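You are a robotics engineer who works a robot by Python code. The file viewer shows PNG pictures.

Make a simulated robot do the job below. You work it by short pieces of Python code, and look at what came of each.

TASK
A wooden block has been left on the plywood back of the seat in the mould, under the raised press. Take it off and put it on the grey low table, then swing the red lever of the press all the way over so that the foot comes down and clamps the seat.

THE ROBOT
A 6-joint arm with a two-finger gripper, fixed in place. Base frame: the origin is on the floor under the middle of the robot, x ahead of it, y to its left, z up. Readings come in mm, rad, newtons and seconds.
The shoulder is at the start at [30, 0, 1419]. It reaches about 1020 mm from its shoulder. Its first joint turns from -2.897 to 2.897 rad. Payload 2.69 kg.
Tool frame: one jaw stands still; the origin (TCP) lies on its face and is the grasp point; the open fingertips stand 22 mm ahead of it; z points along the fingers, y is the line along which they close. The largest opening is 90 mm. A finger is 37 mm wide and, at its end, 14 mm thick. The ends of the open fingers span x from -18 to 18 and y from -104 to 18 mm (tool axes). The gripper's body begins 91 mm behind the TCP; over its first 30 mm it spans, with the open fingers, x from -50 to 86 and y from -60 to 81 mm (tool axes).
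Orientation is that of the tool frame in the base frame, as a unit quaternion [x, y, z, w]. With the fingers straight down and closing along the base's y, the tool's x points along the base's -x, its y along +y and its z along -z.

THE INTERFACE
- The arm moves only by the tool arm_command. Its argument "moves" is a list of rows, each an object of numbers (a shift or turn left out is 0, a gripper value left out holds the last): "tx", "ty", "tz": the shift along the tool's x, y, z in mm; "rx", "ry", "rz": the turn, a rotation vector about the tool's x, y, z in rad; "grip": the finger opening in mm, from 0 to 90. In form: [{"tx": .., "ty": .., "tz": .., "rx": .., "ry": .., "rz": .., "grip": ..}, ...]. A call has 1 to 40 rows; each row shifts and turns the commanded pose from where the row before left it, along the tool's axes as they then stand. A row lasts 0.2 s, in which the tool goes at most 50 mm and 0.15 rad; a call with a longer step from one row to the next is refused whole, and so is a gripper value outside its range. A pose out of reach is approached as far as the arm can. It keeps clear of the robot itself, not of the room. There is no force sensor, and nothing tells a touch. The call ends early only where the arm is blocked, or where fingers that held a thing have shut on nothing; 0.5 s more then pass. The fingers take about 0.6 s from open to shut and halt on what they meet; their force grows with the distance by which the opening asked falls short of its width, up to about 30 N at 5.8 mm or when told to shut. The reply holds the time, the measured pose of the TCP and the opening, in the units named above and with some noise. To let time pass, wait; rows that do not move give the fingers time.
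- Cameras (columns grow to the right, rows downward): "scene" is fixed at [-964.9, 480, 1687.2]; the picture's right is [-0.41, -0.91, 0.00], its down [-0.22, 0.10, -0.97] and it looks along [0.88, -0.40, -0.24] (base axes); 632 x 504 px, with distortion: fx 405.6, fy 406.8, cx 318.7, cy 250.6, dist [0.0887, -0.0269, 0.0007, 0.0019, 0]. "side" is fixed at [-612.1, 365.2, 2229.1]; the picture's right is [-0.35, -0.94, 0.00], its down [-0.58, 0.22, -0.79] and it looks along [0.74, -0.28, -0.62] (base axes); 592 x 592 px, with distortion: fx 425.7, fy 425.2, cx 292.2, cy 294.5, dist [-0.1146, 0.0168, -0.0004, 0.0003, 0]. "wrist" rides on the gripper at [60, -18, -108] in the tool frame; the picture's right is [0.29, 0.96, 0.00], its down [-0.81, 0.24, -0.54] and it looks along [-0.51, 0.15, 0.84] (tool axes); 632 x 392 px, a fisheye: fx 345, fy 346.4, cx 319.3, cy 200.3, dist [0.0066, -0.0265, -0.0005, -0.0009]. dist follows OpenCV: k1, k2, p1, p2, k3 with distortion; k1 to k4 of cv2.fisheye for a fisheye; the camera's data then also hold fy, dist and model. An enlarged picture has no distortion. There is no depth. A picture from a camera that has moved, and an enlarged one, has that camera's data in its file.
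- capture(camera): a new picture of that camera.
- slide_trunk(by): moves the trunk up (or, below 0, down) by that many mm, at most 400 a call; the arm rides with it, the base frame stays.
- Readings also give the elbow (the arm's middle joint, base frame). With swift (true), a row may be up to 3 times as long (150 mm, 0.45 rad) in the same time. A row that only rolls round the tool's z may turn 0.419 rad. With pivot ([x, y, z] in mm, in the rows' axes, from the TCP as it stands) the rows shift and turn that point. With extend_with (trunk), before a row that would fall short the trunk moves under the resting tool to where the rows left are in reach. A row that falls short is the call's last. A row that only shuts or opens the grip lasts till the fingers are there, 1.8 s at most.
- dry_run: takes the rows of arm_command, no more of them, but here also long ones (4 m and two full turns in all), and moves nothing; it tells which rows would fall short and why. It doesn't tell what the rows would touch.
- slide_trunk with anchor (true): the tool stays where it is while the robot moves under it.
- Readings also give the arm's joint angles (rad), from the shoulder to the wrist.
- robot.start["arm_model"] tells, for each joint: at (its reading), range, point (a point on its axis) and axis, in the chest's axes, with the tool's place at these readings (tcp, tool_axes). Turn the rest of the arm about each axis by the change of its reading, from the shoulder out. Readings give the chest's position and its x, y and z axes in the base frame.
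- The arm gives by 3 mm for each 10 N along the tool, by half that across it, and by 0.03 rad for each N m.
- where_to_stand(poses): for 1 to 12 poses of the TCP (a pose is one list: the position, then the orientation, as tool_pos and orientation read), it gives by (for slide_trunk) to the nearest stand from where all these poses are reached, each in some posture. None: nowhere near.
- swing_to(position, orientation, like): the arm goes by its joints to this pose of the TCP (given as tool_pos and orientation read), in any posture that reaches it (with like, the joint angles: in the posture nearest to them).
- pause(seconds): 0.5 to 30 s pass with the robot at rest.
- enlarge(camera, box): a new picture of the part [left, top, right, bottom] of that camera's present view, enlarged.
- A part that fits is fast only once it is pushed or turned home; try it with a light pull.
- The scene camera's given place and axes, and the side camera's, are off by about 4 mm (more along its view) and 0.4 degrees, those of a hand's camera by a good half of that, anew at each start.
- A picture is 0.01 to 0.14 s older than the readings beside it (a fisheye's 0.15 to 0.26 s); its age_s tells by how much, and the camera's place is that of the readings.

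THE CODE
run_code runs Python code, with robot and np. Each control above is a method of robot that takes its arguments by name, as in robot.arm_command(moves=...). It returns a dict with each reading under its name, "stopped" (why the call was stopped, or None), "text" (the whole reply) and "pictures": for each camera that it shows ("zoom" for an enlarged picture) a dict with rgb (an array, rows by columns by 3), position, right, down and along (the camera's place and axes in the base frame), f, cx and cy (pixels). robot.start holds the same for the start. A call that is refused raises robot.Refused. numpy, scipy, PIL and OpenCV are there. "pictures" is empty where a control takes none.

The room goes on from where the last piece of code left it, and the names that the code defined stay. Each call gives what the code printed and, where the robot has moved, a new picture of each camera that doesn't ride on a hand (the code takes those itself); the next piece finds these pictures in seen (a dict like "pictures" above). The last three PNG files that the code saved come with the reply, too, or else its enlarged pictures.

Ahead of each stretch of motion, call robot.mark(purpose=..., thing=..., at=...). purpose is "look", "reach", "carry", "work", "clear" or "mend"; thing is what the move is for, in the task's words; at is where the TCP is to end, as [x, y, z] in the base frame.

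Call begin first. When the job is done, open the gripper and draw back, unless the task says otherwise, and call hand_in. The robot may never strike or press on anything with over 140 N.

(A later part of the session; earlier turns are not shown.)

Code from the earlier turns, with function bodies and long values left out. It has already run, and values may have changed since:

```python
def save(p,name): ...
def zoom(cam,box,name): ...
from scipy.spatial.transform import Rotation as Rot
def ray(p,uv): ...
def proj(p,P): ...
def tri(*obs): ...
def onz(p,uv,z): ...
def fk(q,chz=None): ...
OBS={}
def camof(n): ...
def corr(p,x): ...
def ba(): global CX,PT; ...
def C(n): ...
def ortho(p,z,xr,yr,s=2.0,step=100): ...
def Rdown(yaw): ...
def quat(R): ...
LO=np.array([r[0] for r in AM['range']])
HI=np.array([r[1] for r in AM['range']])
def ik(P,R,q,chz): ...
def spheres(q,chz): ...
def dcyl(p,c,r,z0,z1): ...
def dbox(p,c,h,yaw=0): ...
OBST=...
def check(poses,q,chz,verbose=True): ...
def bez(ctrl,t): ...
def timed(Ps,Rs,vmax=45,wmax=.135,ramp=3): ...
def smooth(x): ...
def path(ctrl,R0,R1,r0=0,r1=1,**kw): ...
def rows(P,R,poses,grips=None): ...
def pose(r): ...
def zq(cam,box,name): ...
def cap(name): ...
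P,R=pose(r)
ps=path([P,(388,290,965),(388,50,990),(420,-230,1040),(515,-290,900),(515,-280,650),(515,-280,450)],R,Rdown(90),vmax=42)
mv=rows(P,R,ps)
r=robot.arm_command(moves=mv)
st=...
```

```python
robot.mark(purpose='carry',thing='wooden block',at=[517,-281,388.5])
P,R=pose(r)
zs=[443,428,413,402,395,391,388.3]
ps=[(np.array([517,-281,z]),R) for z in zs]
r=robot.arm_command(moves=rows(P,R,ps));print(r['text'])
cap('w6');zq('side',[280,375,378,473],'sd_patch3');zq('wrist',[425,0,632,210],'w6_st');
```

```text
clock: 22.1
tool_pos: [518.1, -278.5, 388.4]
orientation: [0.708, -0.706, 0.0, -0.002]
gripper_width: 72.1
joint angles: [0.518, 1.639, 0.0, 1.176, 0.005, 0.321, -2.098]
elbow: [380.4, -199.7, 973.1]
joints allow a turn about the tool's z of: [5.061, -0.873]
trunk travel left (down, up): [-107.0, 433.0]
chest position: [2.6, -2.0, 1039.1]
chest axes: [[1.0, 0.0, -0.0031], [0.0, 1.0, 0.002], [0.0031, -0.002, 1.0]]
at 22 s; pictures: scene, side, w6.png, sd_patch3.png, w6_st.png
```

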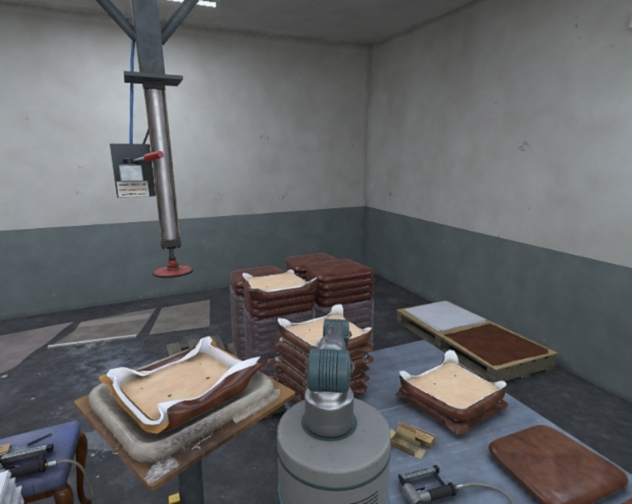

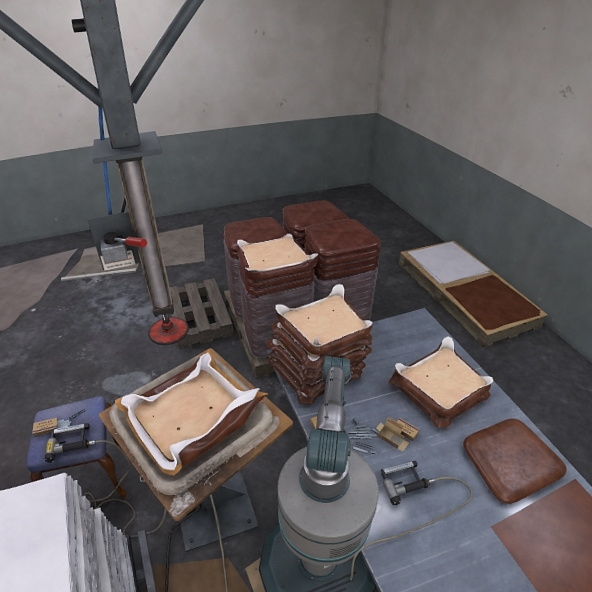

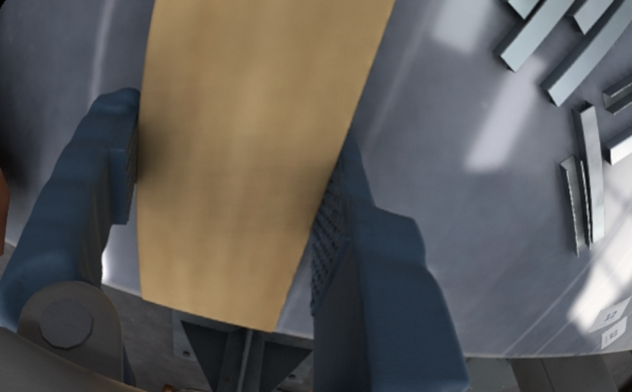

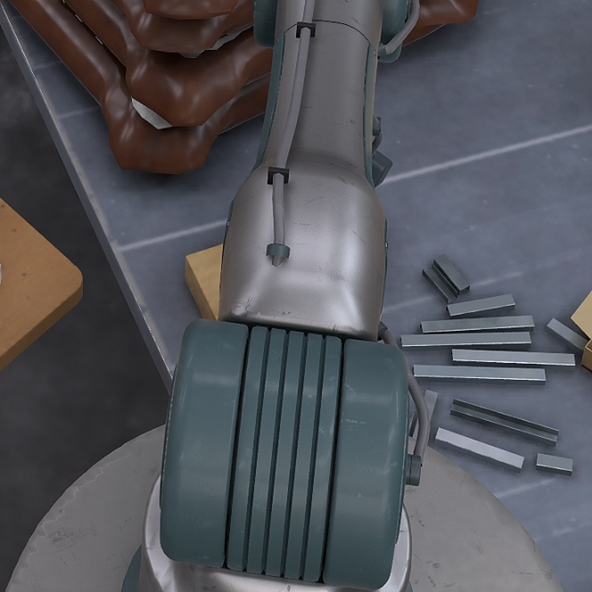

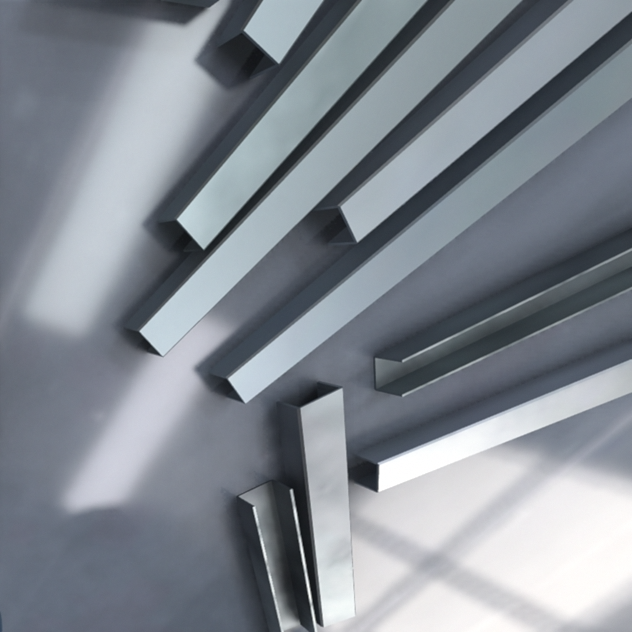

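```python
for a,b in [((103,140),(261,48)),((72,254),(192,234)),((54,326),(151,343)),((177,247),(348,224)),((116,359),(236,391)),((228,425),(379,477))]:
    print(tri((C('w5_st'),a),(C('w6_st'),b)))
def hd(n,a,b,z):
    A,B=onz(C(n),a,z),onz(C(n),b,z);d=B-A;return A,B,round(np.degrees(np.arctan2(d[1],d[0])),2)
print('plate top',hd('sd_lever',(49,121),(291,84),1700.4))
print('label bottom',hd('sd_lever',(155,414),(335,380),1533))
zq('side',[80,110,178,208],'sd_top2');zq('scene',[100,40,205,124],'sc_top2');zq('side',[73,197,171,295],'sd_lev0');
```

```text
(array([ 474.2, -398.4,  373.6]), [1.2, 1.2])
(array([ 467.1, -369.9,  373. ]), [1.3, 1.3])
(array([ 458.9, -348.1,  367.3]), [1.2, 1.2])
(array([ 430.5, -383.3,  367.5]), [1.3, 1.3])
(array([ 429.7, -344.7,  368.6]), [1.0, 1.0])
(array([ 366.2, -336. ,  366. ]), [1.3, 1.3])
plate top (array([ 531.9,  524.1, 1700.4]), array([ 531.8,  413.8, 1700.4]), np.float64(-90.05))
label bottom (array([ 527.8,  519.9, 1533. ]), array([ 528. ,  430.1, 1533. ]), np.float64(-89.87))
at 22 s; pictures: sd_top2.png, sc_top2.png, sd_lev0.png
```

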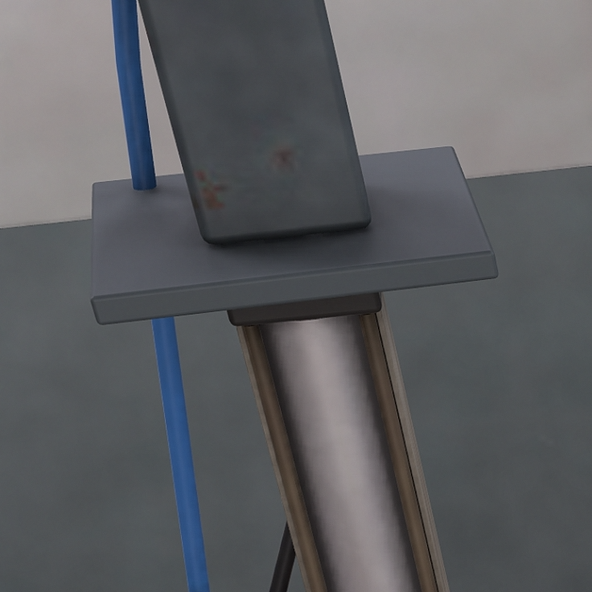

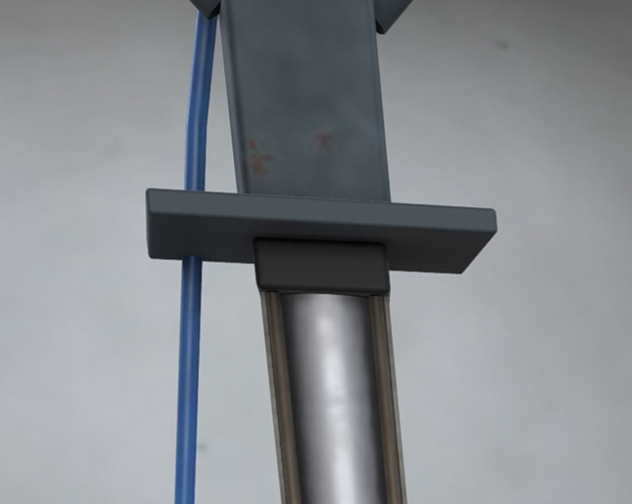

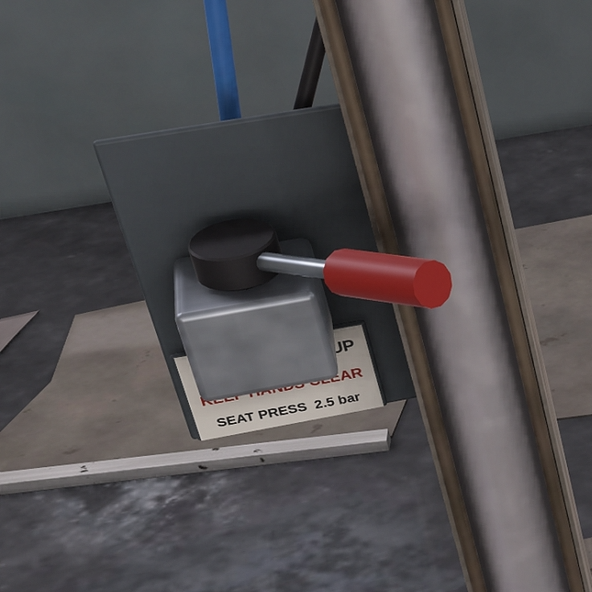

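```python
print(tri((C('sc_top2'),(148,189)),(C('sd_top2'),(91,299))),tri((C('sc_top2'),(495,210)),(C('sd_top2'),(495,252))))
OBST['top']=lambda p:dbox(p,(500,381,1892),(55,82,9))
HUB=np.array([501.7,474.5,1646.1]);EL=np.radians(10)
def lev(th):
    th=np.radians(th);e=np.array([np.cos(th)*np.cos(EL),np.sin(th)*np.cos(EL),np.sin(EL)]);t=np.array([np.sin(th),-np.cos(th),0]);n=np.array([-np.cos(th)*np.sin(EL),-np.sin(th)*np.sin(EL),np.cos(EL)])
    return e,t,n
def gpose(th,phi,psi,rad=112,half=11):
    e,t,n=lev(th);ph=np.radians(phi);y=np.cos(ph)*n+np.sin(ph)*t
    z=Rot.from_rotvec(y*np.radians(psi)).apply(-e);x=np.cross(y,z)
    return HUB+rad*e+half*y,np.stack([x,y,z],1)
def quick(P,R,shz):
    W=P-238*R[:,2];S=np.array([31,0,shz]);v=W-S;D=np.linalg.norm(v)
    if D>780: return D,9,0
    a=np.arccos((407.6**2+D*D-376.5**2)/(2*407.6*D));h=np.array([v[0],v[1],0]);rr=np.linalg.norm(h);h/=rr;el=np.arctan2(v[2],rr)+a
    E=S+407.6*(np.cos(el)*h+[0,0,np.sin(el)]);f=W-E;fe=np.arctan2(f[2],f@h)-0.105
    f=np.cos(fe)*h+[0,0,np.sin(fe)]
    return D,np.arccos(f@R[:,2]),0
for phi in (0,30,60,90,-30,-60):
  for psi in (-45,-30,0,20,30,45):
    out=[]
    for shz in (1339,1419):
        vals=[quick(*gpose(th,phi,psi),shz) for th in (220,200,180,160,136)]
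        out.append((round(max(v[0] for v in vals)),round(float(min(v[1] for v in vals)),2),round(float(max(v[1] for v in vals)),2)))
    if out[1][2]<2.0: print(phi,psi,out,gpose(220,phi,psi)[1][:,2].round(2))
```

```text
(array([ 420.5,  459.3, 1896.9]), [0.2, 0.2]) (array([ 421.4,  300.6, 1896.9]), [0.4, 0.4])
0 20 [(767, 0.28, 1.74), (731, 0.36, 1.7)] [ 0.49  0.86 -0.16]
0 30 [(730, 0.04, 1.55), (692, 0.26, 1.52)] [ 0.33  0.93 -0.15]
0 45 [(674, 0.22, 1.26), (634, 0.37, 1.24)] [ 0.08  0.99 -0.12]
30 20 [(796, 0.41, 9.0), (758, 0.32, 1.75)] [ 0.5   0.8  -0.33]
30 30 [(772, 0.37, 1.67), (731, 0.16, 1.56)] [ 0.34  0.85 -0.4 ]
30 45 [(737, 0.55, 1.38), (691, 0.36, 1.26)] [ 0.09  0.88 -0.47]
60 45 [(816, 0.98, 9.0), (769, 0.76, 1.67)] [ 0.22  0.65 -0.73]
-30 20 [(755, 0.45, 1.77), (723, 0.62, 1.77)] [0.54 0.84 0.01]
-30 30 [(714, 0.46, 1.64), (682, 0.69, 1.66)] [0.41 0.91 0.1 ]
-30 45 [(652, 0.72, 1.46), (622, 0.94, 1.51)] [0.19 0.96 0.23]
-60 20 [(764, 0.53, 1.88), (736, 0.76, 1.91)] [0.64 0.76 0.13]
-60 30 [(730, 0.82, 1.82), (705, 1.04, 1.87)] [0.55 0.79 0.28]
-60 45 [(680, 1.14, 1.77), (659, 1.38, 1.84)] [0.39 0.79 0.48]
at 22 s; pictures: none, as the robot has not moved
```

```python
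def gpose(th,phi=-45,psi=30,rad=107,half=11,back=0):
    e,t,n=lev(th);ph=np.radians(phi);y=np.cos(ph)*n+np.sin(ph)*t
    z=Rot.from_rotvec(y*np.radians(psi)).apply(-e);x=np.cross(y,z)
    return HUB+rad*e+half*y-(7+back)*z,np.stack([x,y,z],1)
P,R=pose(r)
robot.mark(purpose='clear',thing='wooden block',at=[513,-278.5,450])
ps=[(P,R)]+[(P+np.array(d),R) for d in [(-3,0,2),(-4.5,0,12),(-5,0,30),(-5,0,50),(-5,0,62)]]
r=robot.arm_command(moves=rows(P,R,ps,[90]*6));print(r['text'])
cap('w7')
robot.mark(purpose='reach',thing='red lever of the press',at=gpose(220)[0].round().tolist())
r=robot.slide_trunk(by=300);print(r['text'])
cap('w8');
```

```text
clock: 24.0
tool_pos: [512.7, -279.5, 450.9]
orientation: [0.708, -0.706, 0.0, -0.002]
gripper_width: 90.2
joint angles: [0.525, 1.477, 0.0, 1.368, 0.009, 0.293, -2.107]
elbow: [383.0, -203.6, 1039.0]
joints allow a turn about the tool's z of: [5.061, -0.873]
trunk travel left (down, up): [-107.0, 433.0]
chest position: [2.6, -2.0, 1039.0]
chest axes: [[1.0, 0.0, -0.0032], [0.0, 1.0, 0.002], [0.0032, -0.002, 1.0]]
clock: 27.8
tool_pos: [511.6, -279.6, 750.1]
orientation: [0.708, -0.706, 0.0, -0.002]
gripper_width: 90.2
joint angles: [0.525, 1.471, 0.0, 1.375, 0.009, 0.291, -2.108]
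elbow: [383.5, -204.6, 1341.5]
trunk travel left (down, up): [-407.0, 133.0]
chest position: [4.8, -2.6, 1334.1]
chest axes: [[1.0, 0.0, -0.0031], [0.0, 1.0, 0.002], [0.0031, -0.002, 1.0]]
at 28 s; pictures: scene, side, w7.png, w8.png
```

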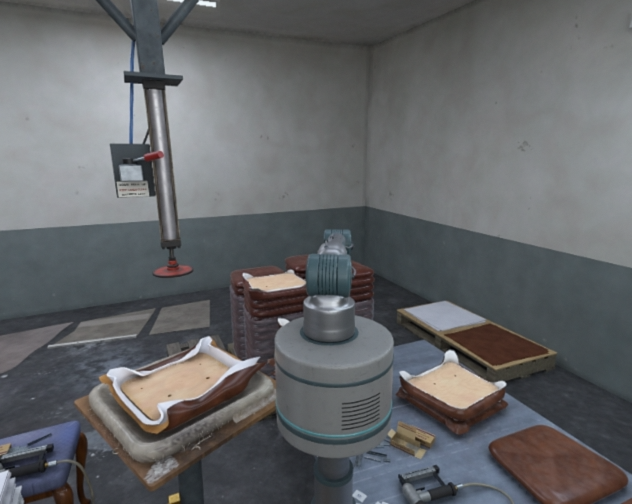

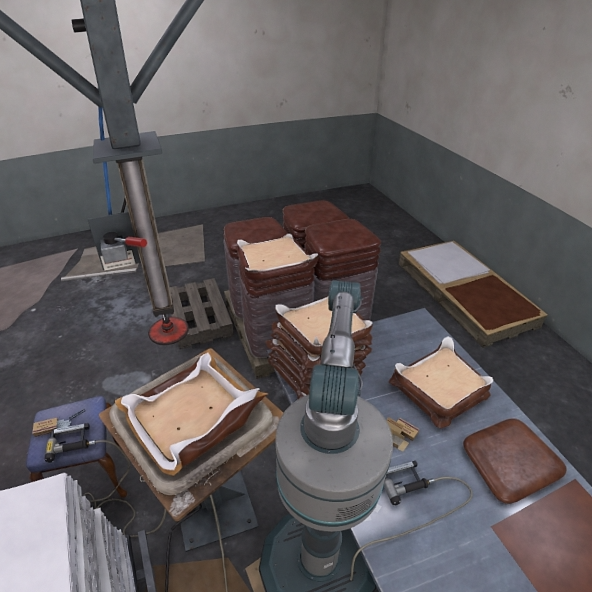

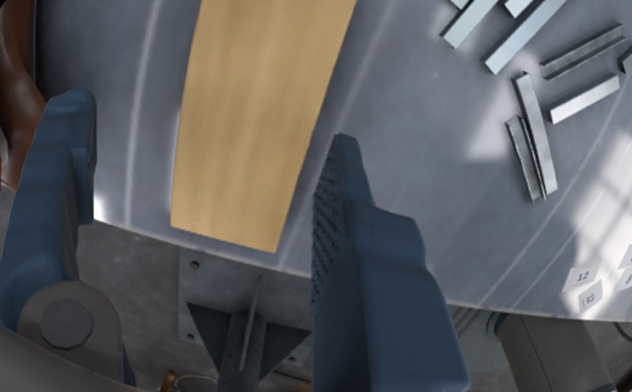

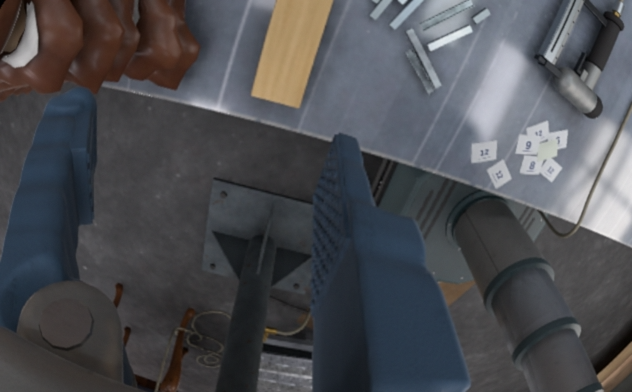

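```python
qa=np.array(r['joint angles']);chz=r['chest position'][2]
Pp,Rp=gpose(220,back=65,half=19)
for seed in ([-.5,0,0,2,1.5,.7,0],[-.5,0,0,2,-1.5,.7,0],[-.5,0,0,2,1.5,-.7,-2],[-.5,0,0,2,-1.5,-.7,2],[-.5,0,0,2,1.5,.7,-2]):
    print(ik(Pp,Rp,seed,chz))
print(Pp,Rp)
```

```text
(array([-0.48029699, -0.27194038,  0.        ,  2.27115151,  2.33347027,  0.8496094 , -0.05440966]), np.float64(1.4361503328477165e-14))
(array([-0.85927281, -0.36323852,  0.        ,  2.27834473, -2.86234   ,  0.48744869, -0.99912075]), np.float64(0.3683301671194516))
(array([-0.48029699, -0.27194038,  0.        ,  2.27115151,  2.33347027,  0.8496094 , -0.05440966]), np.float64(2.5167181361224196e-14))
(array([-0.50601548, -0.26999506,  0.        ,  2.28890779, -0.72901019, -0.85000219,  3.00197   ]), np.float64(0.038402862365603155))
(array([-0.48029699, -0.27194038,  0.        ,  2.27115151,  2.33347027,  0.8496094 , -0.05440966]), np.float64(6.367711467715213e-12))
[ 397.33790513  336.16137562 1663.66979171] [[-0.68936953  0.54858039  0.47310592]
 [ 0.22094573 -0.46274874  0.85851417]
 [ 0.68989321  0.69636424  0.19779839]]
at 28 s; pictures: none, as the robot has not moved
```

```python
qb,_=ik(Pp,Rp,[-.5,0,0,2,1.5,.7,0],chz)
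qc,e=ik(Pp-150*Rp[:,2]+[45,0,-30],Rp,qb,chz);print(qc,e)
P,R=pose(r)
t=np.linspace(0,1,500);Q=bez([qa,.5*qa+.5*qc,qc,qb],t)
F=[fk(q,chz) for q in Q];off=P-F[0][0];dR=Rot.from_matrix(R@F[0][1].T).as_rotvec()
Ps=[f[0]+off*(1-s) for f,s in zip(F,t)];Rs=Rot.from_rotvec(np.outer(1-t,dR))*Rot.from_matrix([f[1] for f in F])
ps=timed(Ps,Rs,vmax=48,wmax=.144)
q=check(ps,qa,chz)
grips=[None]*len(ps)
for i,g in zip(range(10,14),(82,74,66,58)): grips[i]=g
mv=rows(P,R,ps,grips);print(len(mv),robot.dry_run(moves=mv[:40])['text'])
q=check([gpose(th) for th in range(220,130,-7)],q,chz)
```

```text
[-0.0148223  -0.36426543  0.          2.51171909  2.03892608  1.26686728  0.07841274] 2.0389418745220013e-08
0 [ 514. -278.  756.] [ 0.52  1.46  0.    1.37  0.03  0.3  -2.1 ] 0.0 (124, 'hand', 'stack')
1 [ 521. -271.  773.] [ 0.51  1.43  0.    1.4   0.07  0.32 -2.06] 0.0 (129, 'hand', 'stack')
2 [ 532. -259.  801.] [ 0.5   1.37  0.    1.44  0.13  0.36 -1.98] 0.0 (142, 'hand', 'stack')
3 [ 545. -242.  836.] [ 0.47  1.29  0.    1.48  0.21  0.39 -1.89] 0.0 (164, 'hand', 'stack')
4 [ 556. -223.  871.] [ 0.45  1.22  0.    1.53  0.29  0.43 -1.8 ] 0.0 (190, 'hand', 'stack')
5 [ 566. -202.  907.] [ 0.43  1.14  0.    1.57  0.37  0.47 -1.72] 0.0 (218, 'side', 'mould')
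6 [ 575. -179.  943.] [ 0.41  1.07  0.    1.62  0.46  0.51 -1.63] 0.0 (231, 'side', 'mould')
7 [ 583. -154.  980.] [ 0.38  0.99  0.    1.67  0.54  0.55 -1.54] 0.0 (248, 'side', 'mould')
8 [ 588. -127. 1017.] [ 0.36  0.92  0.    1.71  0.63  0.59 -1.45] 0.0 (264, 'side', 'mould')
9 [ 593.  -99. 1055.] [ 0.33  0.84  0.    1.76  0.71  0.63 -1.35] 0.0 (286, 'side', 'mould')
10 [ 595.  -70. 1093.] [ 0.31  0.76  0.    1.81  0.8   0.66 -1.26] 0.0 (305, 'cam', 'mould')
11 [ 596.  -41. 1131.] [ 0.28  0.69  0.    1.86  0.89  0.7  -1.17] 0.0 (309, 'side', 'foot')
12 [ 595.  -11. 1169.] [ 0.26  0.61  0.    1.9   0.97  0.74 -1.08] 0.0 (293, 'side', 'foot')
13 [ 592.   18. 1207.] [ 0.23  0.54  0.    1.95  1.06  0.77 -0.99] 0.0 (275, 'side', 'foot')
14 [ 587.   47. 1245.] [ 0.2   0.46  0.    1.99  1.15  0.81 -0.91] 0.0 (264, 'side', 'foot')
15 [ 580.   75. 1283.] [ 0.17  0.39  0.    2.03  1.24  0.84 -0.82] 0.0 (259, 'side', 'foot')
16 [ 570.  103. 1321.] [ 0.14  0.31  0.    2.08  1.33  0.87 -0.73] 0.0 (242, 'side', 'cyl')
17 [ 559.  130. 1359.] [ 0.11  0.24  0.    2.12  1.42  0.91 -0.64] 0.0 (226, 'side', 'cyl')
18 [ 545.  156. 1397.] [ 0.07  0.16  0.    2.16  1.51  0.93 -0.55] 0.0 (212, 'side', 'cyl')
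19 [ 529.  180. 1435.] [ 0.03  0.09  0.    2.2   1.61  0.96 -0.47] 0.0 (201, 'side', 'cyl')
20 [ 510.  203. 1473.] [-0.01  0.02  0.    2.23  1.71  0.98 -0.38] 0.0 (190, 'cam', 'cyl')
21 [ 490.  224. 1511.] [-0.06 -0.06  0.    2.27  1.81  1.   -0.3 ] 0.0 (180, 'hand', 'cyl')
22 [ 467.  244. 1548.] [-0.12 -0.13  0.    2.3   1.92  1.01 -0.21] 0.0 (169, 'hand', 'cyl')
23 [ 443.  264. 1585.] [-0.19 -0.19  0.    2.32  2.04  1.01 -0.14] 0.0 (161, 'hand', 'cyl')
24 [ 420.  285. 1621.] [-0.28 -0.25  0.    2.33  2.16  0.98 -0.07] 0.0 (154, 'hand', 'cyl')
25 [ 404.  309. 1649.] [-0.39 -0.28  0.    2.31  2.26  0.92 -0.04] 0.0 (144, 'hand', 'cyl')
26 [ 398.  329. 1661.] [-0.46 -0.28  0.    2.28  2.32  0.87 -0.05] 0.0 (133, 'hand', 'cyl')
27 [ 397.  336. 1664.] [-0.48 -0.27  0.    2.27  2.33  0.85 -0.05] 0.0 (129, 'hand', 'cyl')
{'foot': (240, 'cam', 18), 'cyl': (129, 'hand', 27), 'top': (195, 'side', 27), 'post': (214, 'side', 27), 'valve': (180, 'hand', 27), 'mould': (210, 'side', 3), 'stack': (124, 'hand', 0), 'paper': (487, 'hand', 27)}
28 every row is in reach
0 [ 424.  396. 1671.] [-0.6  -0.14  0.    2.14  2.46  0.77 -0.16] 0.0 (70, 'hand', 'cyl')
1 [ 415.  406. 1671.] [-0.72 -0.17  0.    2.16  2.78  0.66 -0.45] 0.0 (80, 'hand', 'cyl')
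2 [ 407.  417. 1671.] [-0.76 -0.17  0.    2.15  2.86  0.6  -0.55] 0.102 (82, 'hand', 'cyl')
3 [ 401.  429. 1671.] [-0.77 -0.17  0.    2.12  2.86  0.54 -0.57] 0.233 (80, 'side', 'cyl')
4 [ 396.  442. 1671.] [-0.79 -0.17  0.    2.09  2.86  0.49 -0.58] 0.364 (75, 'side', 'cyl')
5 [ 393.  455. 1671.] [-0.8  -0.16  0.    2.06  2.86  0.44 -0.59] 0.493 (68, 'side', 'cyl')
6 [ 391.  468. 1671.] [-0.81 -0.14  0.    2.02  2.86  0.39 -0.6 ] 0.621 (59, 'side', 'cyl')
7 [ 391.  482. 1671.] [-0.82 -0.12  0.    1.98  2.86  0.33 -0.61] 0.747 (50, 'side', 'cyl')
8 [ 393.  495. 1671.] [-0.83 -0.1   0.    1.93  2.86  0.27 -0.61] 0.871 (39, 'side', 'cyl')
9 [ 396.  508. 1671.] [-0.83 -0.07  0.    1.87  2.86  0.2  -0.6 ] 0.993 (27, 'side', 'cyl')
10 [ 401.  521. 1671.] [-0.84 -0.04  0.    1.79  2.86  0.1  -0.58] 1.111 (14, 'side', 'cyl')
11 [ 407.  533. 1671.] [-1.32  0.54  0.    1.24  1.38 -1.64  0.98] 0.0 (133, 'hand', 'valve')
12 [ 415.  544. 1671.] [-1.31  0.66  0.    1.03  1.39 -1.73  0.87] 0.0 (129, 'hand', 'valve')
{'foot': (314, 'hand', 0), 'cyl': (14, 'side', 10), 'top': (87, 'side', 10), 'post': (91, 'side', 10), 'valve': (55, 'hand', 10), 'mould': (459, 'upper', 12), 'stack': (815, 'upper', 0), 'paper': (354, 'wrist', 12)}
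at 28 s; pictures: scene, side
```

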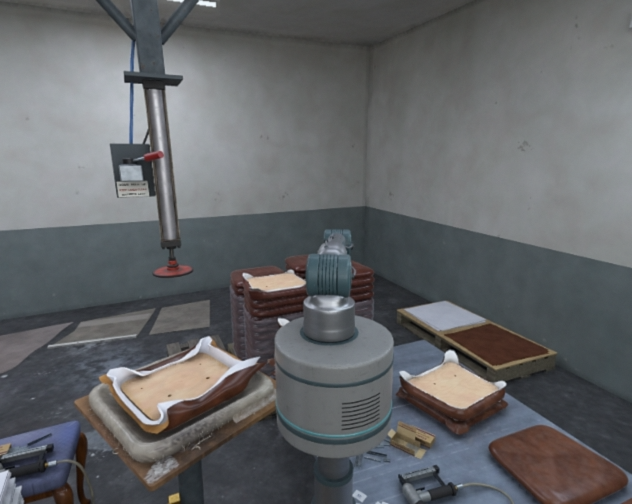

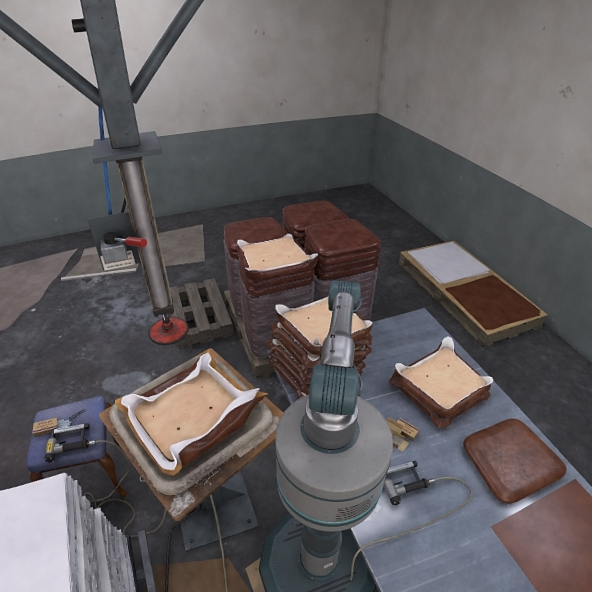

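```python
def fing(P,R,op):
    pts=[(x,y,z) for x in(-18,18) for y,z in((14,22),(18,-20),(-op-14,20),(-op-18,-20))]
    return min(dbox(P+R@np.array(p),(500,380.5,1600),(32,32,300)) for p in pts)
import time;t0=time.time()
LO0,HI0=LO.copy(),HI.copy();LO[[4,6]]=-9;HI[[4,6]]=9
for phi,psi in [(-30,30),(-45,30),(-60,30),(-45,20),(150,-30),(135,-30),(150,-20),(160,-30),(-150,-30),(-150,-40),(-135,-45),(-135,-40),(-140,-45),(-150,-45),(-135,-55)]:
    for seed in ([-.9,0,0,2,0,.7,0],[-.9,0,0,2,0,-.7,0]):
        qm,e=ik(*gpose(205,phi,psi),seed,chz);Qs=[];E=[e];q=qm
        for th in (212,220): q,e=ik(*gpose(th,phi,psi),q,chz);Qs.insert(0,q);E.append(e)
        q,e=ik(*gpose(220,phi,psi,back=60),q,chz);Qs.insert(0,q);q=qm
        for th in (198,190,175,155,136): q,e=ik(*gpose(th,phi,psi),q,chz);Qs.append(q);E.append(e)
        Qs=np.array(Qs)
        if abs(Qs[:,4]).max()<2.8: print(phi,psi,'err',round(max(E),3),'q5',Qs[:,4].round(1),'q6',Qs[:,5].min().round(2),Qs[:,5].max().round(2),'q7',Qs[0,6].round(2),Qs[-1,6].round(2),'q4min',Qs[:,3].min().round(2),'fing',round(fing(*gpose(220,phi,psi,half=19),42)))
LO[:],HI[:]=LO0,HI0;print(time.time()-t0)
```

```text
-30 30 err 0.0 q5 [-1.1 -1.  -0.7  0.4  0.8  1.2  1.4  1.5] q6 -1.64 -0.48 q7 3.09 0.63 q4min 1.06 fing 12
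-45 30 err 0.0 q5 [-0.8 -0.7 -0.3  0.5  0.8  1.1  1.3  1.4] q6 -1.73 -0.65 q7 3.05 0.87 q4min 1.03 fing 9
-60 30 err 0.0 q5 [-0.4 -0.4 -0.   0.6  0.8  1.1  1.3  1.3] q6 -1.83 -0.76 q7 3.01 1.08 q4min 0.95 fing 8
-45 20 err 0.0 q5 [-0.7 -0.6  0.1  0.9  1.1  1.4  1.5  1.5] q6 -1.82 -0.41 q7 3.03 0.72 q4min 0.72 fing 9
-45 20 err 0.0 q5 [-0.7 -0.6  0.1  0.9  1.1  1.4  1.5  1.5] q6 -1.82 -0.41 q7 3.03 0.72 q4min 0.72 fing 9
150 -30 err 0.0 q5 [-1.  -0.9 -0.6  0.4  0.8  1.2  1.4  1.5] q6 -1.64 -0.54 q7 -0.13 -2.49 q4min 1.05 fing 11
150 -30 err 0.0 q5 [-1.  -0.9 -0.6  0.4  0.8  1.2  1.4  1.5] q6 -1.64 -0.54 q7 -0.13 -2.49 q4min 1.05 fing 11
135 -30 err 0.0 q5 [-0.7 -0.6 -0.2  0.5  0.8  1.1  1.3  1.4] q6 -1.72 -0.68 q7 -0.18 -2.26 q4min 0.98 fing 8
135 -30 err 0.0 q5 [-0.7 -0.6 -0.2  0.5  0.8  1.1  1.3  1.4] q6 -1.72 -0.68 q7 -0.18 -2.26 q4min 0.98 fing 8
150 -20 err 0.0 q5 [-0.9 -0.8 -0.1  1.   1.2  1.4  1.5  1.6] q6 -1.77 -0.34 q7 -0.16 -2.65 q4min 0.72 fing 11
160 -30 err 0.0 q5 [-1.2 -1.1 -0.8  0.4  0.9  1.2  1.5  1.6] q6 -1.6 -0.39 q7 -0.1 -2.66 q4min 1.06 fing 14
160 -30 err 0.0 q5 [-1.2 -1.1 -0.8  0.4  0.9  1.2  1.5  1.6] q6 -1.6 -0.39 q7 -0.1 -2.66 q4min 1.06 fing 14
-150 -30 err 0.0 q5 [ 1.   1.   0.8 -0.3 -0.8 -1.1 -1.1 -1.2] q6 0.35 1.65 q7 -3.11 -0.57 q4min 0.73 fing 19
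-150 -40 err 0.0 q5 [ 1.   1.   0.9  0.4 -0.1 -0.8 -1.  -1.1] q6 0.43 1.46 q7 -3.13 -0.52 q4min 0.94 fing 20
-135 -45 err 0.0 q5 [ 0.8  0.7  0.6  0.2 -0.  -0.5 -0.8 -0.9] q6 0.73 1.56 q7 -3.08 -0.88 q4min 0.72 fing 16
-135 -40 err 0.0 q5 [ 0.7  0.7  0.6  0.1 -0.2 -0.6 -0.9 -0.9] q6 0.67 1.64 q7 -3.08 -0.89 q4min 0.63 fing 15
-140 -45 err 0.0 q5 [ 0.8  0.8  0.7  0.3  0.  -0.5 -0.8 -0.9] q6 0.65 1.48 q7 -3.1 -0.76 q4min 0.84 fing 18
-150 -45 err 0.0 q5 [ 1.   1.   0.9  0.6  0.2 -0.6 -1.  -1. ] q6 0.47 1.36 q7 -3.13 -0.51 q4min 1.02 fing 21
-135 -55 err 0.0 q5 [ 0.8  0.7  0.7  0.4  0.3 -0.2 -0.5 -0.7] q6 0.86 1.46 q7 -3.06 -0.9 q4min 0.86 fing 16
2.655193567276001
at 28 s; pictures: none, as the robot has not moved
```

```python
def gpose(th,phi=40,psi=45,rad=106,half=11,back=0):
    e,t,n=lev(th);ph=np.radians(phi);y=np.cos(ph)*n+np.sin(ph)*t
    z=Rot.from_rotvec(y*np.radians(psi)).apply(-e);x=np.cross(y,z)
    return HUB+rad*e+half*y-(3+back)*z,np.stack([x,y,z],1)
Pp,Rp=gpose(220,back=65,half=20)
qb,e=ik(Pp,Rp,[-.4,0,0,2,.8,1,0],chz);print(qb,e,Pp)
qc,e=ik(Pp-120*Rp[:,2]+[20,0,-60],Rp,qb,chz);print(qc,e)
P,R=pose(r)
t=np.linspace(0,1,500);Q=bez([qa,.5*qa+.5*qc,qc,qb],t)
F=[fk(q,chz) for q in Q];off=P-F[0][0];dR=Rot.from_matrix(R@F[0][1].T).as_rotvec()
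Ps=[f[0]+off*(1-s) for f,s in zip(F,t)];Rs=Rot.from_rotvec(np.outer(1-t,dR))*Rot.from_matrix([f[1] for f in F])
ps=timed(Ps,Rs,vmax=48,wmax=.144)
q=check(ps,qa,chz)
grips=[None]*len(ps)
for i,g in zip(range(10,14),(80,69,58,48)): grips[i]=g
mv=rows(P,R,ps,grips)
sw=[gpose(th) for th in range(220,130,-7)]
q=check(sw,q,chz)
print(len(mv),robot.dry_run(moves=rows(P,R,ps[1::2]+[ps[-1]]+sw+[gpose(138,back=70,half=20)]))['text'])
```

```text
[-0.45826839 -0.03081552  0.          1.40284289  0.8011084   1.21437468  0.13480755] 4.599574637669005e-13 [ 407.02083082  363.75347556 1718.38218041]
[-0.20595131 -0.09156767  0.          1.4424884   0.89283492  1.41357655 -0.0176718 ] 1.2361720372886094e-09
0 [ 517. -279.  756.] [ 0.52  1.46  0.    1.37  0.02  0.31 -2.1 ] 0.0 (122, 'hand', 'stack')
1 [ 532. -276.  774.] [ 0.51  1.43  0.    1.37  0.04  0.33 -2.06] 0.0 (123, 'hand', 'stack')
2 [ 557. -270.  804.] [ 0.48  1.38  0.    1.37  0.07  0.37 -1.98] 0.0 (132, 'hand', 'stack')
3 [ 584. -259.  842.] [ 0.45  1.32  0.    1.38  0.1   0.41 -1.9 ] 0.0 (155, 'hand', 'stack')
4 [ 610. -246.  879.] [ 0.42  1.25  0.    1.38  0.14  0.46 -1.81] 0.0 (185, 'hand', 'stack')
5 [ 633. -230.  918.] [ 0.39  1.19  0.    1.38  0.17  0.5  -1.73] 0.0 (220, 'hand', 'stack')
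6 [ 654. -212.  956.] [ 0.37  1.13  0.    1.38  0.21  0.54 -1.65] 0.0 (257, 'hand', 'stack')
7 [ 672. -192.  995.] [ 0.34  1.07  0.    1.39  0.24  0.59 -1.57] 0.0 (284, 'side', 'mould')
8 [ 688. -170. 1035.] [ 0.31  1.01  0.    1.39  0.27  0.63 -1.49] 0.0 (304, 'side', 'mould')
9 [ 700. -146. 1074.] [ 0.28  0.95  0.    1.39  0.31  0.67 -1.41] 0.0 (327, 'side', 'mould')
10 [ 710. -121. 1113.] [ 0.25  0.89  0.    1.4   0.34  0.71 -1.33] 0.0 (349, 'elbow', 'cyl')
11 [ 718.  -95. 1152.] [ 0.22  0.83  0.    1.4   0.37  0.75 -1.25] 0.0 (340, 'elbow', 'cyl')
12 [ 722.  -68. 1191.] [ 0.19  0.78  0.    1.4   0.4   0.79 -1.17] 0.0 (331, 'side', 'foot')
13 [ 723.  -41. 1230.] [ 0.16  0.72  0.    1.4   0.43  0.83 -1.09] 0.0 (318, 'side', 'foot')
14 [ 722.  -13. 1268.] [ 0.14  0.66  0.    1.41  0.47  0.87 -1.02] 0.0 (309, 'side', 'cyl')
15 [ 717.   16. 1306.] [ 0.11  0.61  0.    1.41  0.5   0.9  -0.94] 0.0 (285, 'side', 'cyl')
16 [ 710.   44. 1344.] [ 0.08  0.55  0.    1.41  0.53  0.94 -0.87] 0.0 (262, 'side', 'cyl')
17 [ 699.   72. 1380.] [ 0.05  0.5   0.    1.41  0.56  0.98 -0.79] 0.0 (239, 'side', 'cyl')
18 [ 686.  100. 1417.] [ 0.02  0.45  0.    1.42  0.58  1.01 -0.71] 0.0 (215, 'side', 'cyl')
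19 [ 670.  128. 1452.] [-0.01  0.39  0.    1.42  0.61  1.05 -0.64] 0.0 (192, 'side', 'cyl')
20 [ 651.  154. 1486.] [-0.05  0.34  0.    1.42  0.64  1.08 -0.56] 0.0 (170, 'side', 'cyl')
21 [ 629.  180. 1520.] [-0.08  0.29  0.    1.42  0.67  1.11 -0.48] 0.0 (149, 'side', 'cyl')
22 [ 605.  205. 1552.] [-0.11  0.24  0.    1.42  0.7   1.14 -0.41] 0.0 (130, 'side', 'cyl')
23 [ 578.  229. 1584.] [-0.15  0.19  0.    1.42  0.72  1.17 -0.33] 0.0 (110, 'side', 'cyl')
24 [ 549.  252. 1614.] [-0.19  0.14  0.    1.42  0.75  1.2  -0.25] 0.0 (91, 'side', 'cyl')
25 [ 518.  274. 1642.] [-0.23  0.09  0.    1.42  0.77  1.22 -0.17] 0.0 (76, 'side', 'cyl')
26 [ 485.  295. 1669.] [-0.28  0.04  0.    1.42  0.79  1.24 -0.09] 0.0 (55, 'side', 'top')
27 [ 451.  317. 1694.] [-0.33 -0.    0.    1.42  0.81  1.25 -0.  ] 0.0 (38, 'side', 'top')
28 [ 423.  338. 1711.] [-0.39 -0.03  0.    1.41  0.81  1.25  0.08] 0.0 (27, 'side', 'top')
29 [ 409.  356. 1718.] [-0.44 -0.03  0.    1.41  0.81  1.23  0.12] 0.0 (26, 'side', 'top')
30 [ 407.  364. 1718.] [-0.46 -0.03  0.    1.4   0.8   1.21  0.13] 0.0 (26, 'side', 'top')
{'foot': (301, 'side', 17), 'cyl': (55, 'side', 30), 'top': (26, 'side', 30), 'post': (45, 'side', 30), 'valve': (147, 'hand', 30), 'mould': (226, 'side', 0), 'stack': (122, 'hand', 0), 'paper': (531, 'upper', 30)}
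0 [ 418.  411. 1675.] [-0.55  0.02  0.    1.46  0.8   1.07  0.11] 0.0 (20, 'side', 'cyl')
1 [ 411.  422. 1675.] [-0.62 -0.02  0.    1.51  0.69  0.93  0.28] 0.0 (31, 'side', 'cyl')
2 [ 405.  433. 1675.] [-0.7  -0.04  0.    1.54  0.54  0.82  0.49] 0.0 (42, 'side', 'cyl')
3 [ 401.  446. 1675.] [-0.79 -0.05  0.    1.55  0.32  0.73  0.77] 0.0 (54, 'side', 'cyl')
4 [ 398.  458. 1675.] [-0.88 -0.04  0.    1.54  0.07  0.69  1.08] 0.0 (66, 'side', 'cyl')
5 [ 397.  471. 1675.] [-0.96 -0.02  0.    1.51 -0.2   0.7   1.4 ] 0.0 (77, 'side', 'cyl')
6 [ 397.  484. 1675.] [-1.03  0.03  0.    1.46 -0.42  0.77  1.68] 0.0 (88, 'side', 'cyl')
7 [ 399.  496. 1675.] [-1.09  0.08  0.    1.4  -0.58  0.86  1.89] 0.0 (98, 'side', 'top')
8 [ 402.  509. 1675.] [-1.14  0.15  0.    1.31 -0.69  0.97  2.05] 0.0 (99, 'side', 'top')
9 [ 407.  520. 1675.] [-1.18  0.23  0.    1.2  -0.77  1.1   2.17] 0.0 (102, 'side', 'top')
10 [ 414.  532. 1675.] [-1.2   0.33  0.    1.07 -0.83  1.23  2.24] 0.0 (105, 'side', 'top')
11 [ 421.  542. 1675.] [-1.22  0.44  0.    0.9  -0.87  1.37  2.29] 0.0 (108, 'hand', 'valve')
12 [ 430.  551. 1675.] [-1.22  0.58  0.    0.67 -0.9   1.52  2.3 ] 0.0 (103, 'hand', 'valve')
{'foot': (395, 'hand', 0), 'cyl': (20, 'side', 0), 'top': (51, 'side', 0), 'post': (54, 'side', 0), 'valve': (87, 'hand', 0), 'mould': (459, 'upper', 12), 'stack': (815, 'upper', 0), 'paper': (478, 'hand', 12)}
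31 every row is in reach
at 28 s; pictures: scene, side
```

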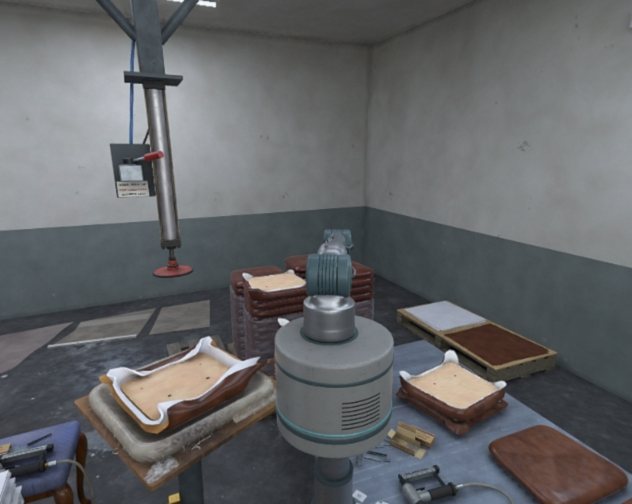

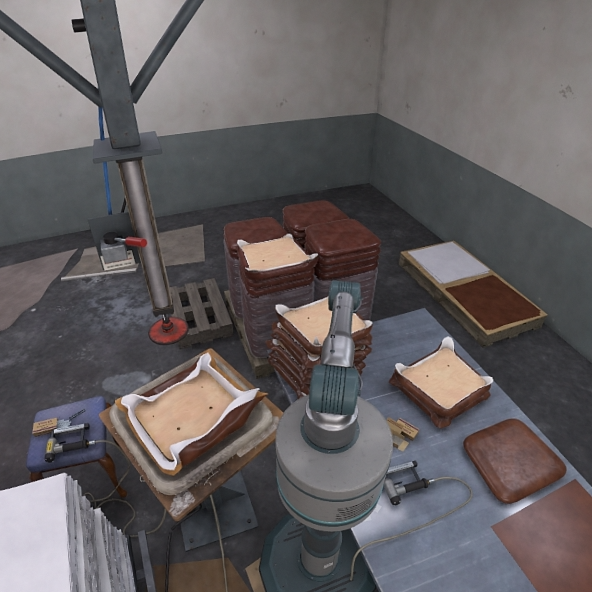

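```python
OBST['top']=lambda p:dbox(p,(500,380,1891),(81,81,8))
def gpose(th,phi=140,psi=-33,rad=108,half=11,back=0):
    e,t,n=lev(th);ph=np.radians(phi);y=np.cos(ph)*n+np.sin(ph)*t
    z=Rot.from_rotvec(y*np.radians(psi)).apply(-e);x=np.cross(y,z)
    return HUB+rad*e+half*y-(4+back)*z,np.stack([x,y,z],1)
print('finger clearance',fing(*gpose(220,half=20),42))
Pp,Rp=gpose(220,back=85,half=20)
qb,e=ik(Pp,Rp,[-.4,0,0,2,-.8,-1,0],chz);print(qb,e,Pp)
t=np.linspace(0,1,26);F=[fk(q,chz)[:2] for q in bez([qa,qb],t)]
u=(Pp-P)/np.linalg.norm(Pp-P);print('dev',max(np.linalg.norm(np.cross(f[0]-P,u)) for f in F),'fing',[round(fing(*f,90)) for f in F[-8:]])
qc,e=ik(Pp-90*Rp[:,2]+[25,0,-40],Rp,qb,chz);print(qc,e)
t=np.linspace(0,1,500);qm=.5*qa+.5*qc;qm[4]=qa[4];qm[3]+=.25;Q=bez([qa,qm,qc,qb],t)
F=[fk(q,chz) for q in Q];off=P-F[0][0];dR=Rot.from_matrix(R@F[0][1].T).as_rotvec()
Ps=[f[0]+off*(1-s) for f,s in zip(F,t)];Rs=Rot.from_rotvec(np.outer(1-t,dR))*Rot.from_matrix([f[1] for f in F])
ps=timed(Ps,Rs,vmax=48,wmax=.144)
q=check(ps,qa,chz);print([round(fing(*f,42)) for f in ps[-8:]])
sw=[gpose(th) for th in range(220,130,-7)]
q=check(sw,qb,chz)
print(robot.dry_run(moves=rows(P,R,ps+sw[::2]+[gpose(138,back=70,half=20)]))['text'])
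```

```text
finger clearance 9.117368004433388
[-0.46828335 -0.27116981  0.          2.36127766 -0.83206869 -0.96659958 -0.16417388] 1.649301631687158e-14 [ 373.33594718  335.09888913 1632.0428584 ]
dev 317.28536062668076 fing [169, 129, 87, 44, 20, 9, 30, 46]
[-0.18541735 -0.28717349  0.          2.54925453 -0.99762353 -1.25506382 -0.15677603] 1.1709019579178209e-10
0 [ 516. -278.  756.] [ 0.52  1.46  0.    1.38  0.01  0.29 -2.1 ] 0.0 (124, 'hand', 'stack')
1 [ 530. -275.  775.] [ 0.5   1.42  0.    1.42  0.01  0.25 -2.05] 0.0 (129, 'hand', 'stack')
2 [ 552. -267.  807.] [ 0.47  1.34  0.    1.49  0.01  0.18 -1.97] 0.0 (144, 'hand', 'stack')
3 [ 576. -257.  847.] [ 0.44  1.26  0.    1.57  0.01  0.11 -1.89] 0.0 (171, 'hand', 'stack')
4 [ 599. -244.  887.] [ 0.41  1.17  0.    1.64  0.04  0.03 -1.85] 0.0 (204, 'hand', 'stack')
5 [ 619. -229.  927.] [ 0.37  1.09  0.    1.71 -0.11 -0.04 -1.62] 0.0 (215, 'side', 'mould')
6 [ 637. -212.  967.] [ 0.34  1.01  0.    1.77 -0.1  -0.11 -1.57] 0.0 (221, 'side', 'mould')
7 [ 652. -193. 1008.] [ 0.31  0.94  0.    1.83 -0.12 -0.18 -1.5 ] 0.0 (230, 'side', 'mould')
8 [ 665. -172. 1048.] [ 0.28  0.86  0.    1.88 -0.14 -0.24 -1.42] 0.0 (242, 'side', 'mould')
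9 [ 675. -148. 1089.] [ 0.24  0.79  0.    1.94 -0.17 -0.3  -1.34] 0.0 (257, 'side', 'mould')
10 [ 682. -124. 1128.] [ 0.21  0.71  0.    1.99 -0.21 -0.37 -1.26] 0.0 (273, 'side', 'mould')
11 [ 685.  -97. 1168.] [ 0.18  0.64  0.    2.03 -0.24 -0.43 -1.18] 0.0 (289, 'side', 'mould')
12 [ 686.  -70. 1206.] [ 0.15  0.58  0.    2.08 -0.28 -0.48 -1.11] 0.0 (301, 'side', 'foot')
13 [ 684.  -41. 1244.] [ 0.12  0.51  0.    2.12 -0.32 -0.54 -1.03] 0.0 (277, 'side', 'foot')
14 [ 678.  -11. 1281.] [ 0.09  0.44  0.    2.16 -0.36 -0.6  -0.96] 0.0 (254, 'side', 'foot')
15 [ 669.   19. 1316.] [ 0.06  0.38  0.    2.19 -0.4  -0.65 -0.89] 0.0 (233, 'side', 'foot')
16 [ 656.   49. 1351.] [ 0.03  0.31  0.    2.23 -0.44 -0.7  -0.82] 0.0 (217, 'side', 'foot')
17 [ 640.   79. 1384.] [-0.01  0.25  0.    2.26 -0.49 -0.75 -0.75] 0.0 (204, 'side', 'foot')
18 [ 621.  109. 1415.] [-0.04  0.19  0.    2.29 -0.53 -0.8  -0.68] 0.0 (197, 'side', 'foot')
19 [ 599.  138. 1445.] [-0.07  0.12  0.    2.32 -0.58 -0.84 -0.61] 0.0 (181, 'side', 'cyl')
20 [ 573.  167. 1473.] [-0.11  0.06  0.    2.34 -0.62 -0.89 -0.54] 0.0 (168, 'side', 'cyl')
21 [ 545.  194. 1500.] [-0.15  0.    0.    2.37 -0.67 -0.93 -0.48] 0.0 (160, 'side', 'cyl')
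22 [ 515.  220. 1525.] [-0.19 -0.05  0.    2.39 -0.71 -0.96 -0.41] 0.0 (156, 'side', 'cyl')
23 [ 482.  245. 1549.] [-0.23 -0.11  0.    2.4  -0.76 -0.99 -0.35] 0.0 (154, 'hand', 'cyl')
24 [ 448.  269. 1571.] [-0.28 -0.17  0.    2.41 -0.8  -1.02 -0.28] 0.0 (151, 'hand', 'cyl')
25 [ 413.  292. 1594.] [-0.33 -0.22  0.    2.41 -0.83 -1.03 -0.22] 0.0 (152, 'hand', 'cyl')
26 [ 386.  313. 1614.] [-0.4  -0.26  0.    2.4  -0.85 -1.02 -0.18] 0.0 (148, 'cam', 'cyl')
27 [ 375.  329. 1627.] [-0.45 -0.27  0.    2.37 -0.84 -0.99 -0.17] 0.0 (138, 'cam', 'cyl')
28 [ 373.  335. 1632.] [-0.47 -0.27  0.    2.36 -0.83 -0.97 -0.16] 0.0 (134, 'cam', 'cyl')
{'foot': (195, 'side', 19), 'cyl': (134, 'cam', 28), 'top': (235, 'hand', 28), 'post': (257, 'hand', 28), 'valve': (195, 'hand', 28), 'mould': (212, 'side', 4), 'stack': (124, 'hand', 0), 'paper': (442, 'side', 28)}
[124, 97, 72, 55, 53, 55, 51, 49]
0 [ 413.  407. 1656.] [-0.6  -0.11  0.    2.15 -0.73 -0.85 -0.23] 0.0 (52, 'cam', 'cyl')
1 [ 405.  418. 1656.] [-0.72 -0.14  0.    2.18 -0.44 -0.73 -0.48] 0.0 (60, 'cam', 'cyl')
2 [ 399.  431. 1656.] [-0.84 -0.14  0.    2.18 -0.08 -0.67 -0.8 ] 0.0 (69, 'cam', 'cyl')
3 [ 395.  443. 1656.] [-0.96 -0.12  0.    2.16  0.29 -0.69 -1.14] 0.0 (80, 'cam', 'cyl')
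4 [ 392.  457. 1656.] [-1.07 -0.07  0.    2.11  0.6  -0.78 -1.42] 0.0 (91, 'cam', 'cyl')
5 [ 390.  470. 1656.] [-1.15 -0.01  0.    2.05  0.82 -0.9  -1.61] 0.0 (102, 'cam', 'cyl')
6 [ 391.  484. 1656.] [-1.22  0.06  0.    1.96  0.98 -1.02 -1.75] 0.0 (113, 'cam', 'cyl')
7 [ 393.  497. 1656.] [-1.26  0.14  0.    1.86  1.1  -1.15 -1.85] 0.0 (125, 'cam', 'cyl')
8 [ 396.  510. 1656.] [-1.29  0.23  0.    1.74  1.2  -1.26 -1.94] 0.0 (136, 'cam', 'cyl')
9 [ 401.  523. 1656.] [-1.31  0.33  0.    1.61  1.27 -1.37 -2.02] 0.0 (142, 'hand', 'valve')
10 [ 408.  535. 1656.] [-1.32  0.43  0.    1.46  1.33 -1.47 -2.1 ] 0.0 (136, 'hand', 'valve')
11 [ 416.  546. 1656.] [-1.31  0.54  0.    1.28  1.36 -1.57 -2.19] 0.0 (131, 'hand', 'valve')
12 [ 425.  556. 1656.] [-1.3   0.66  0.    1.08  1.38 -1.66 -2.3 ] 0.0 (127, 'hand', 'valve')
{'foot': (262, 'side', 0), 'cyl': (52, 'cam', 0), 'top': (191, 'hand', 0), 'post': (200, 'hand', 0), 'valve': (113, 'cam', 1), 'mould': (459, 'upper', 12), 'stack': (815, 'upper', 0), 'paper': (318, 'side', 9)}
every row is in reach
at 28 s; pictures: scene, side
```

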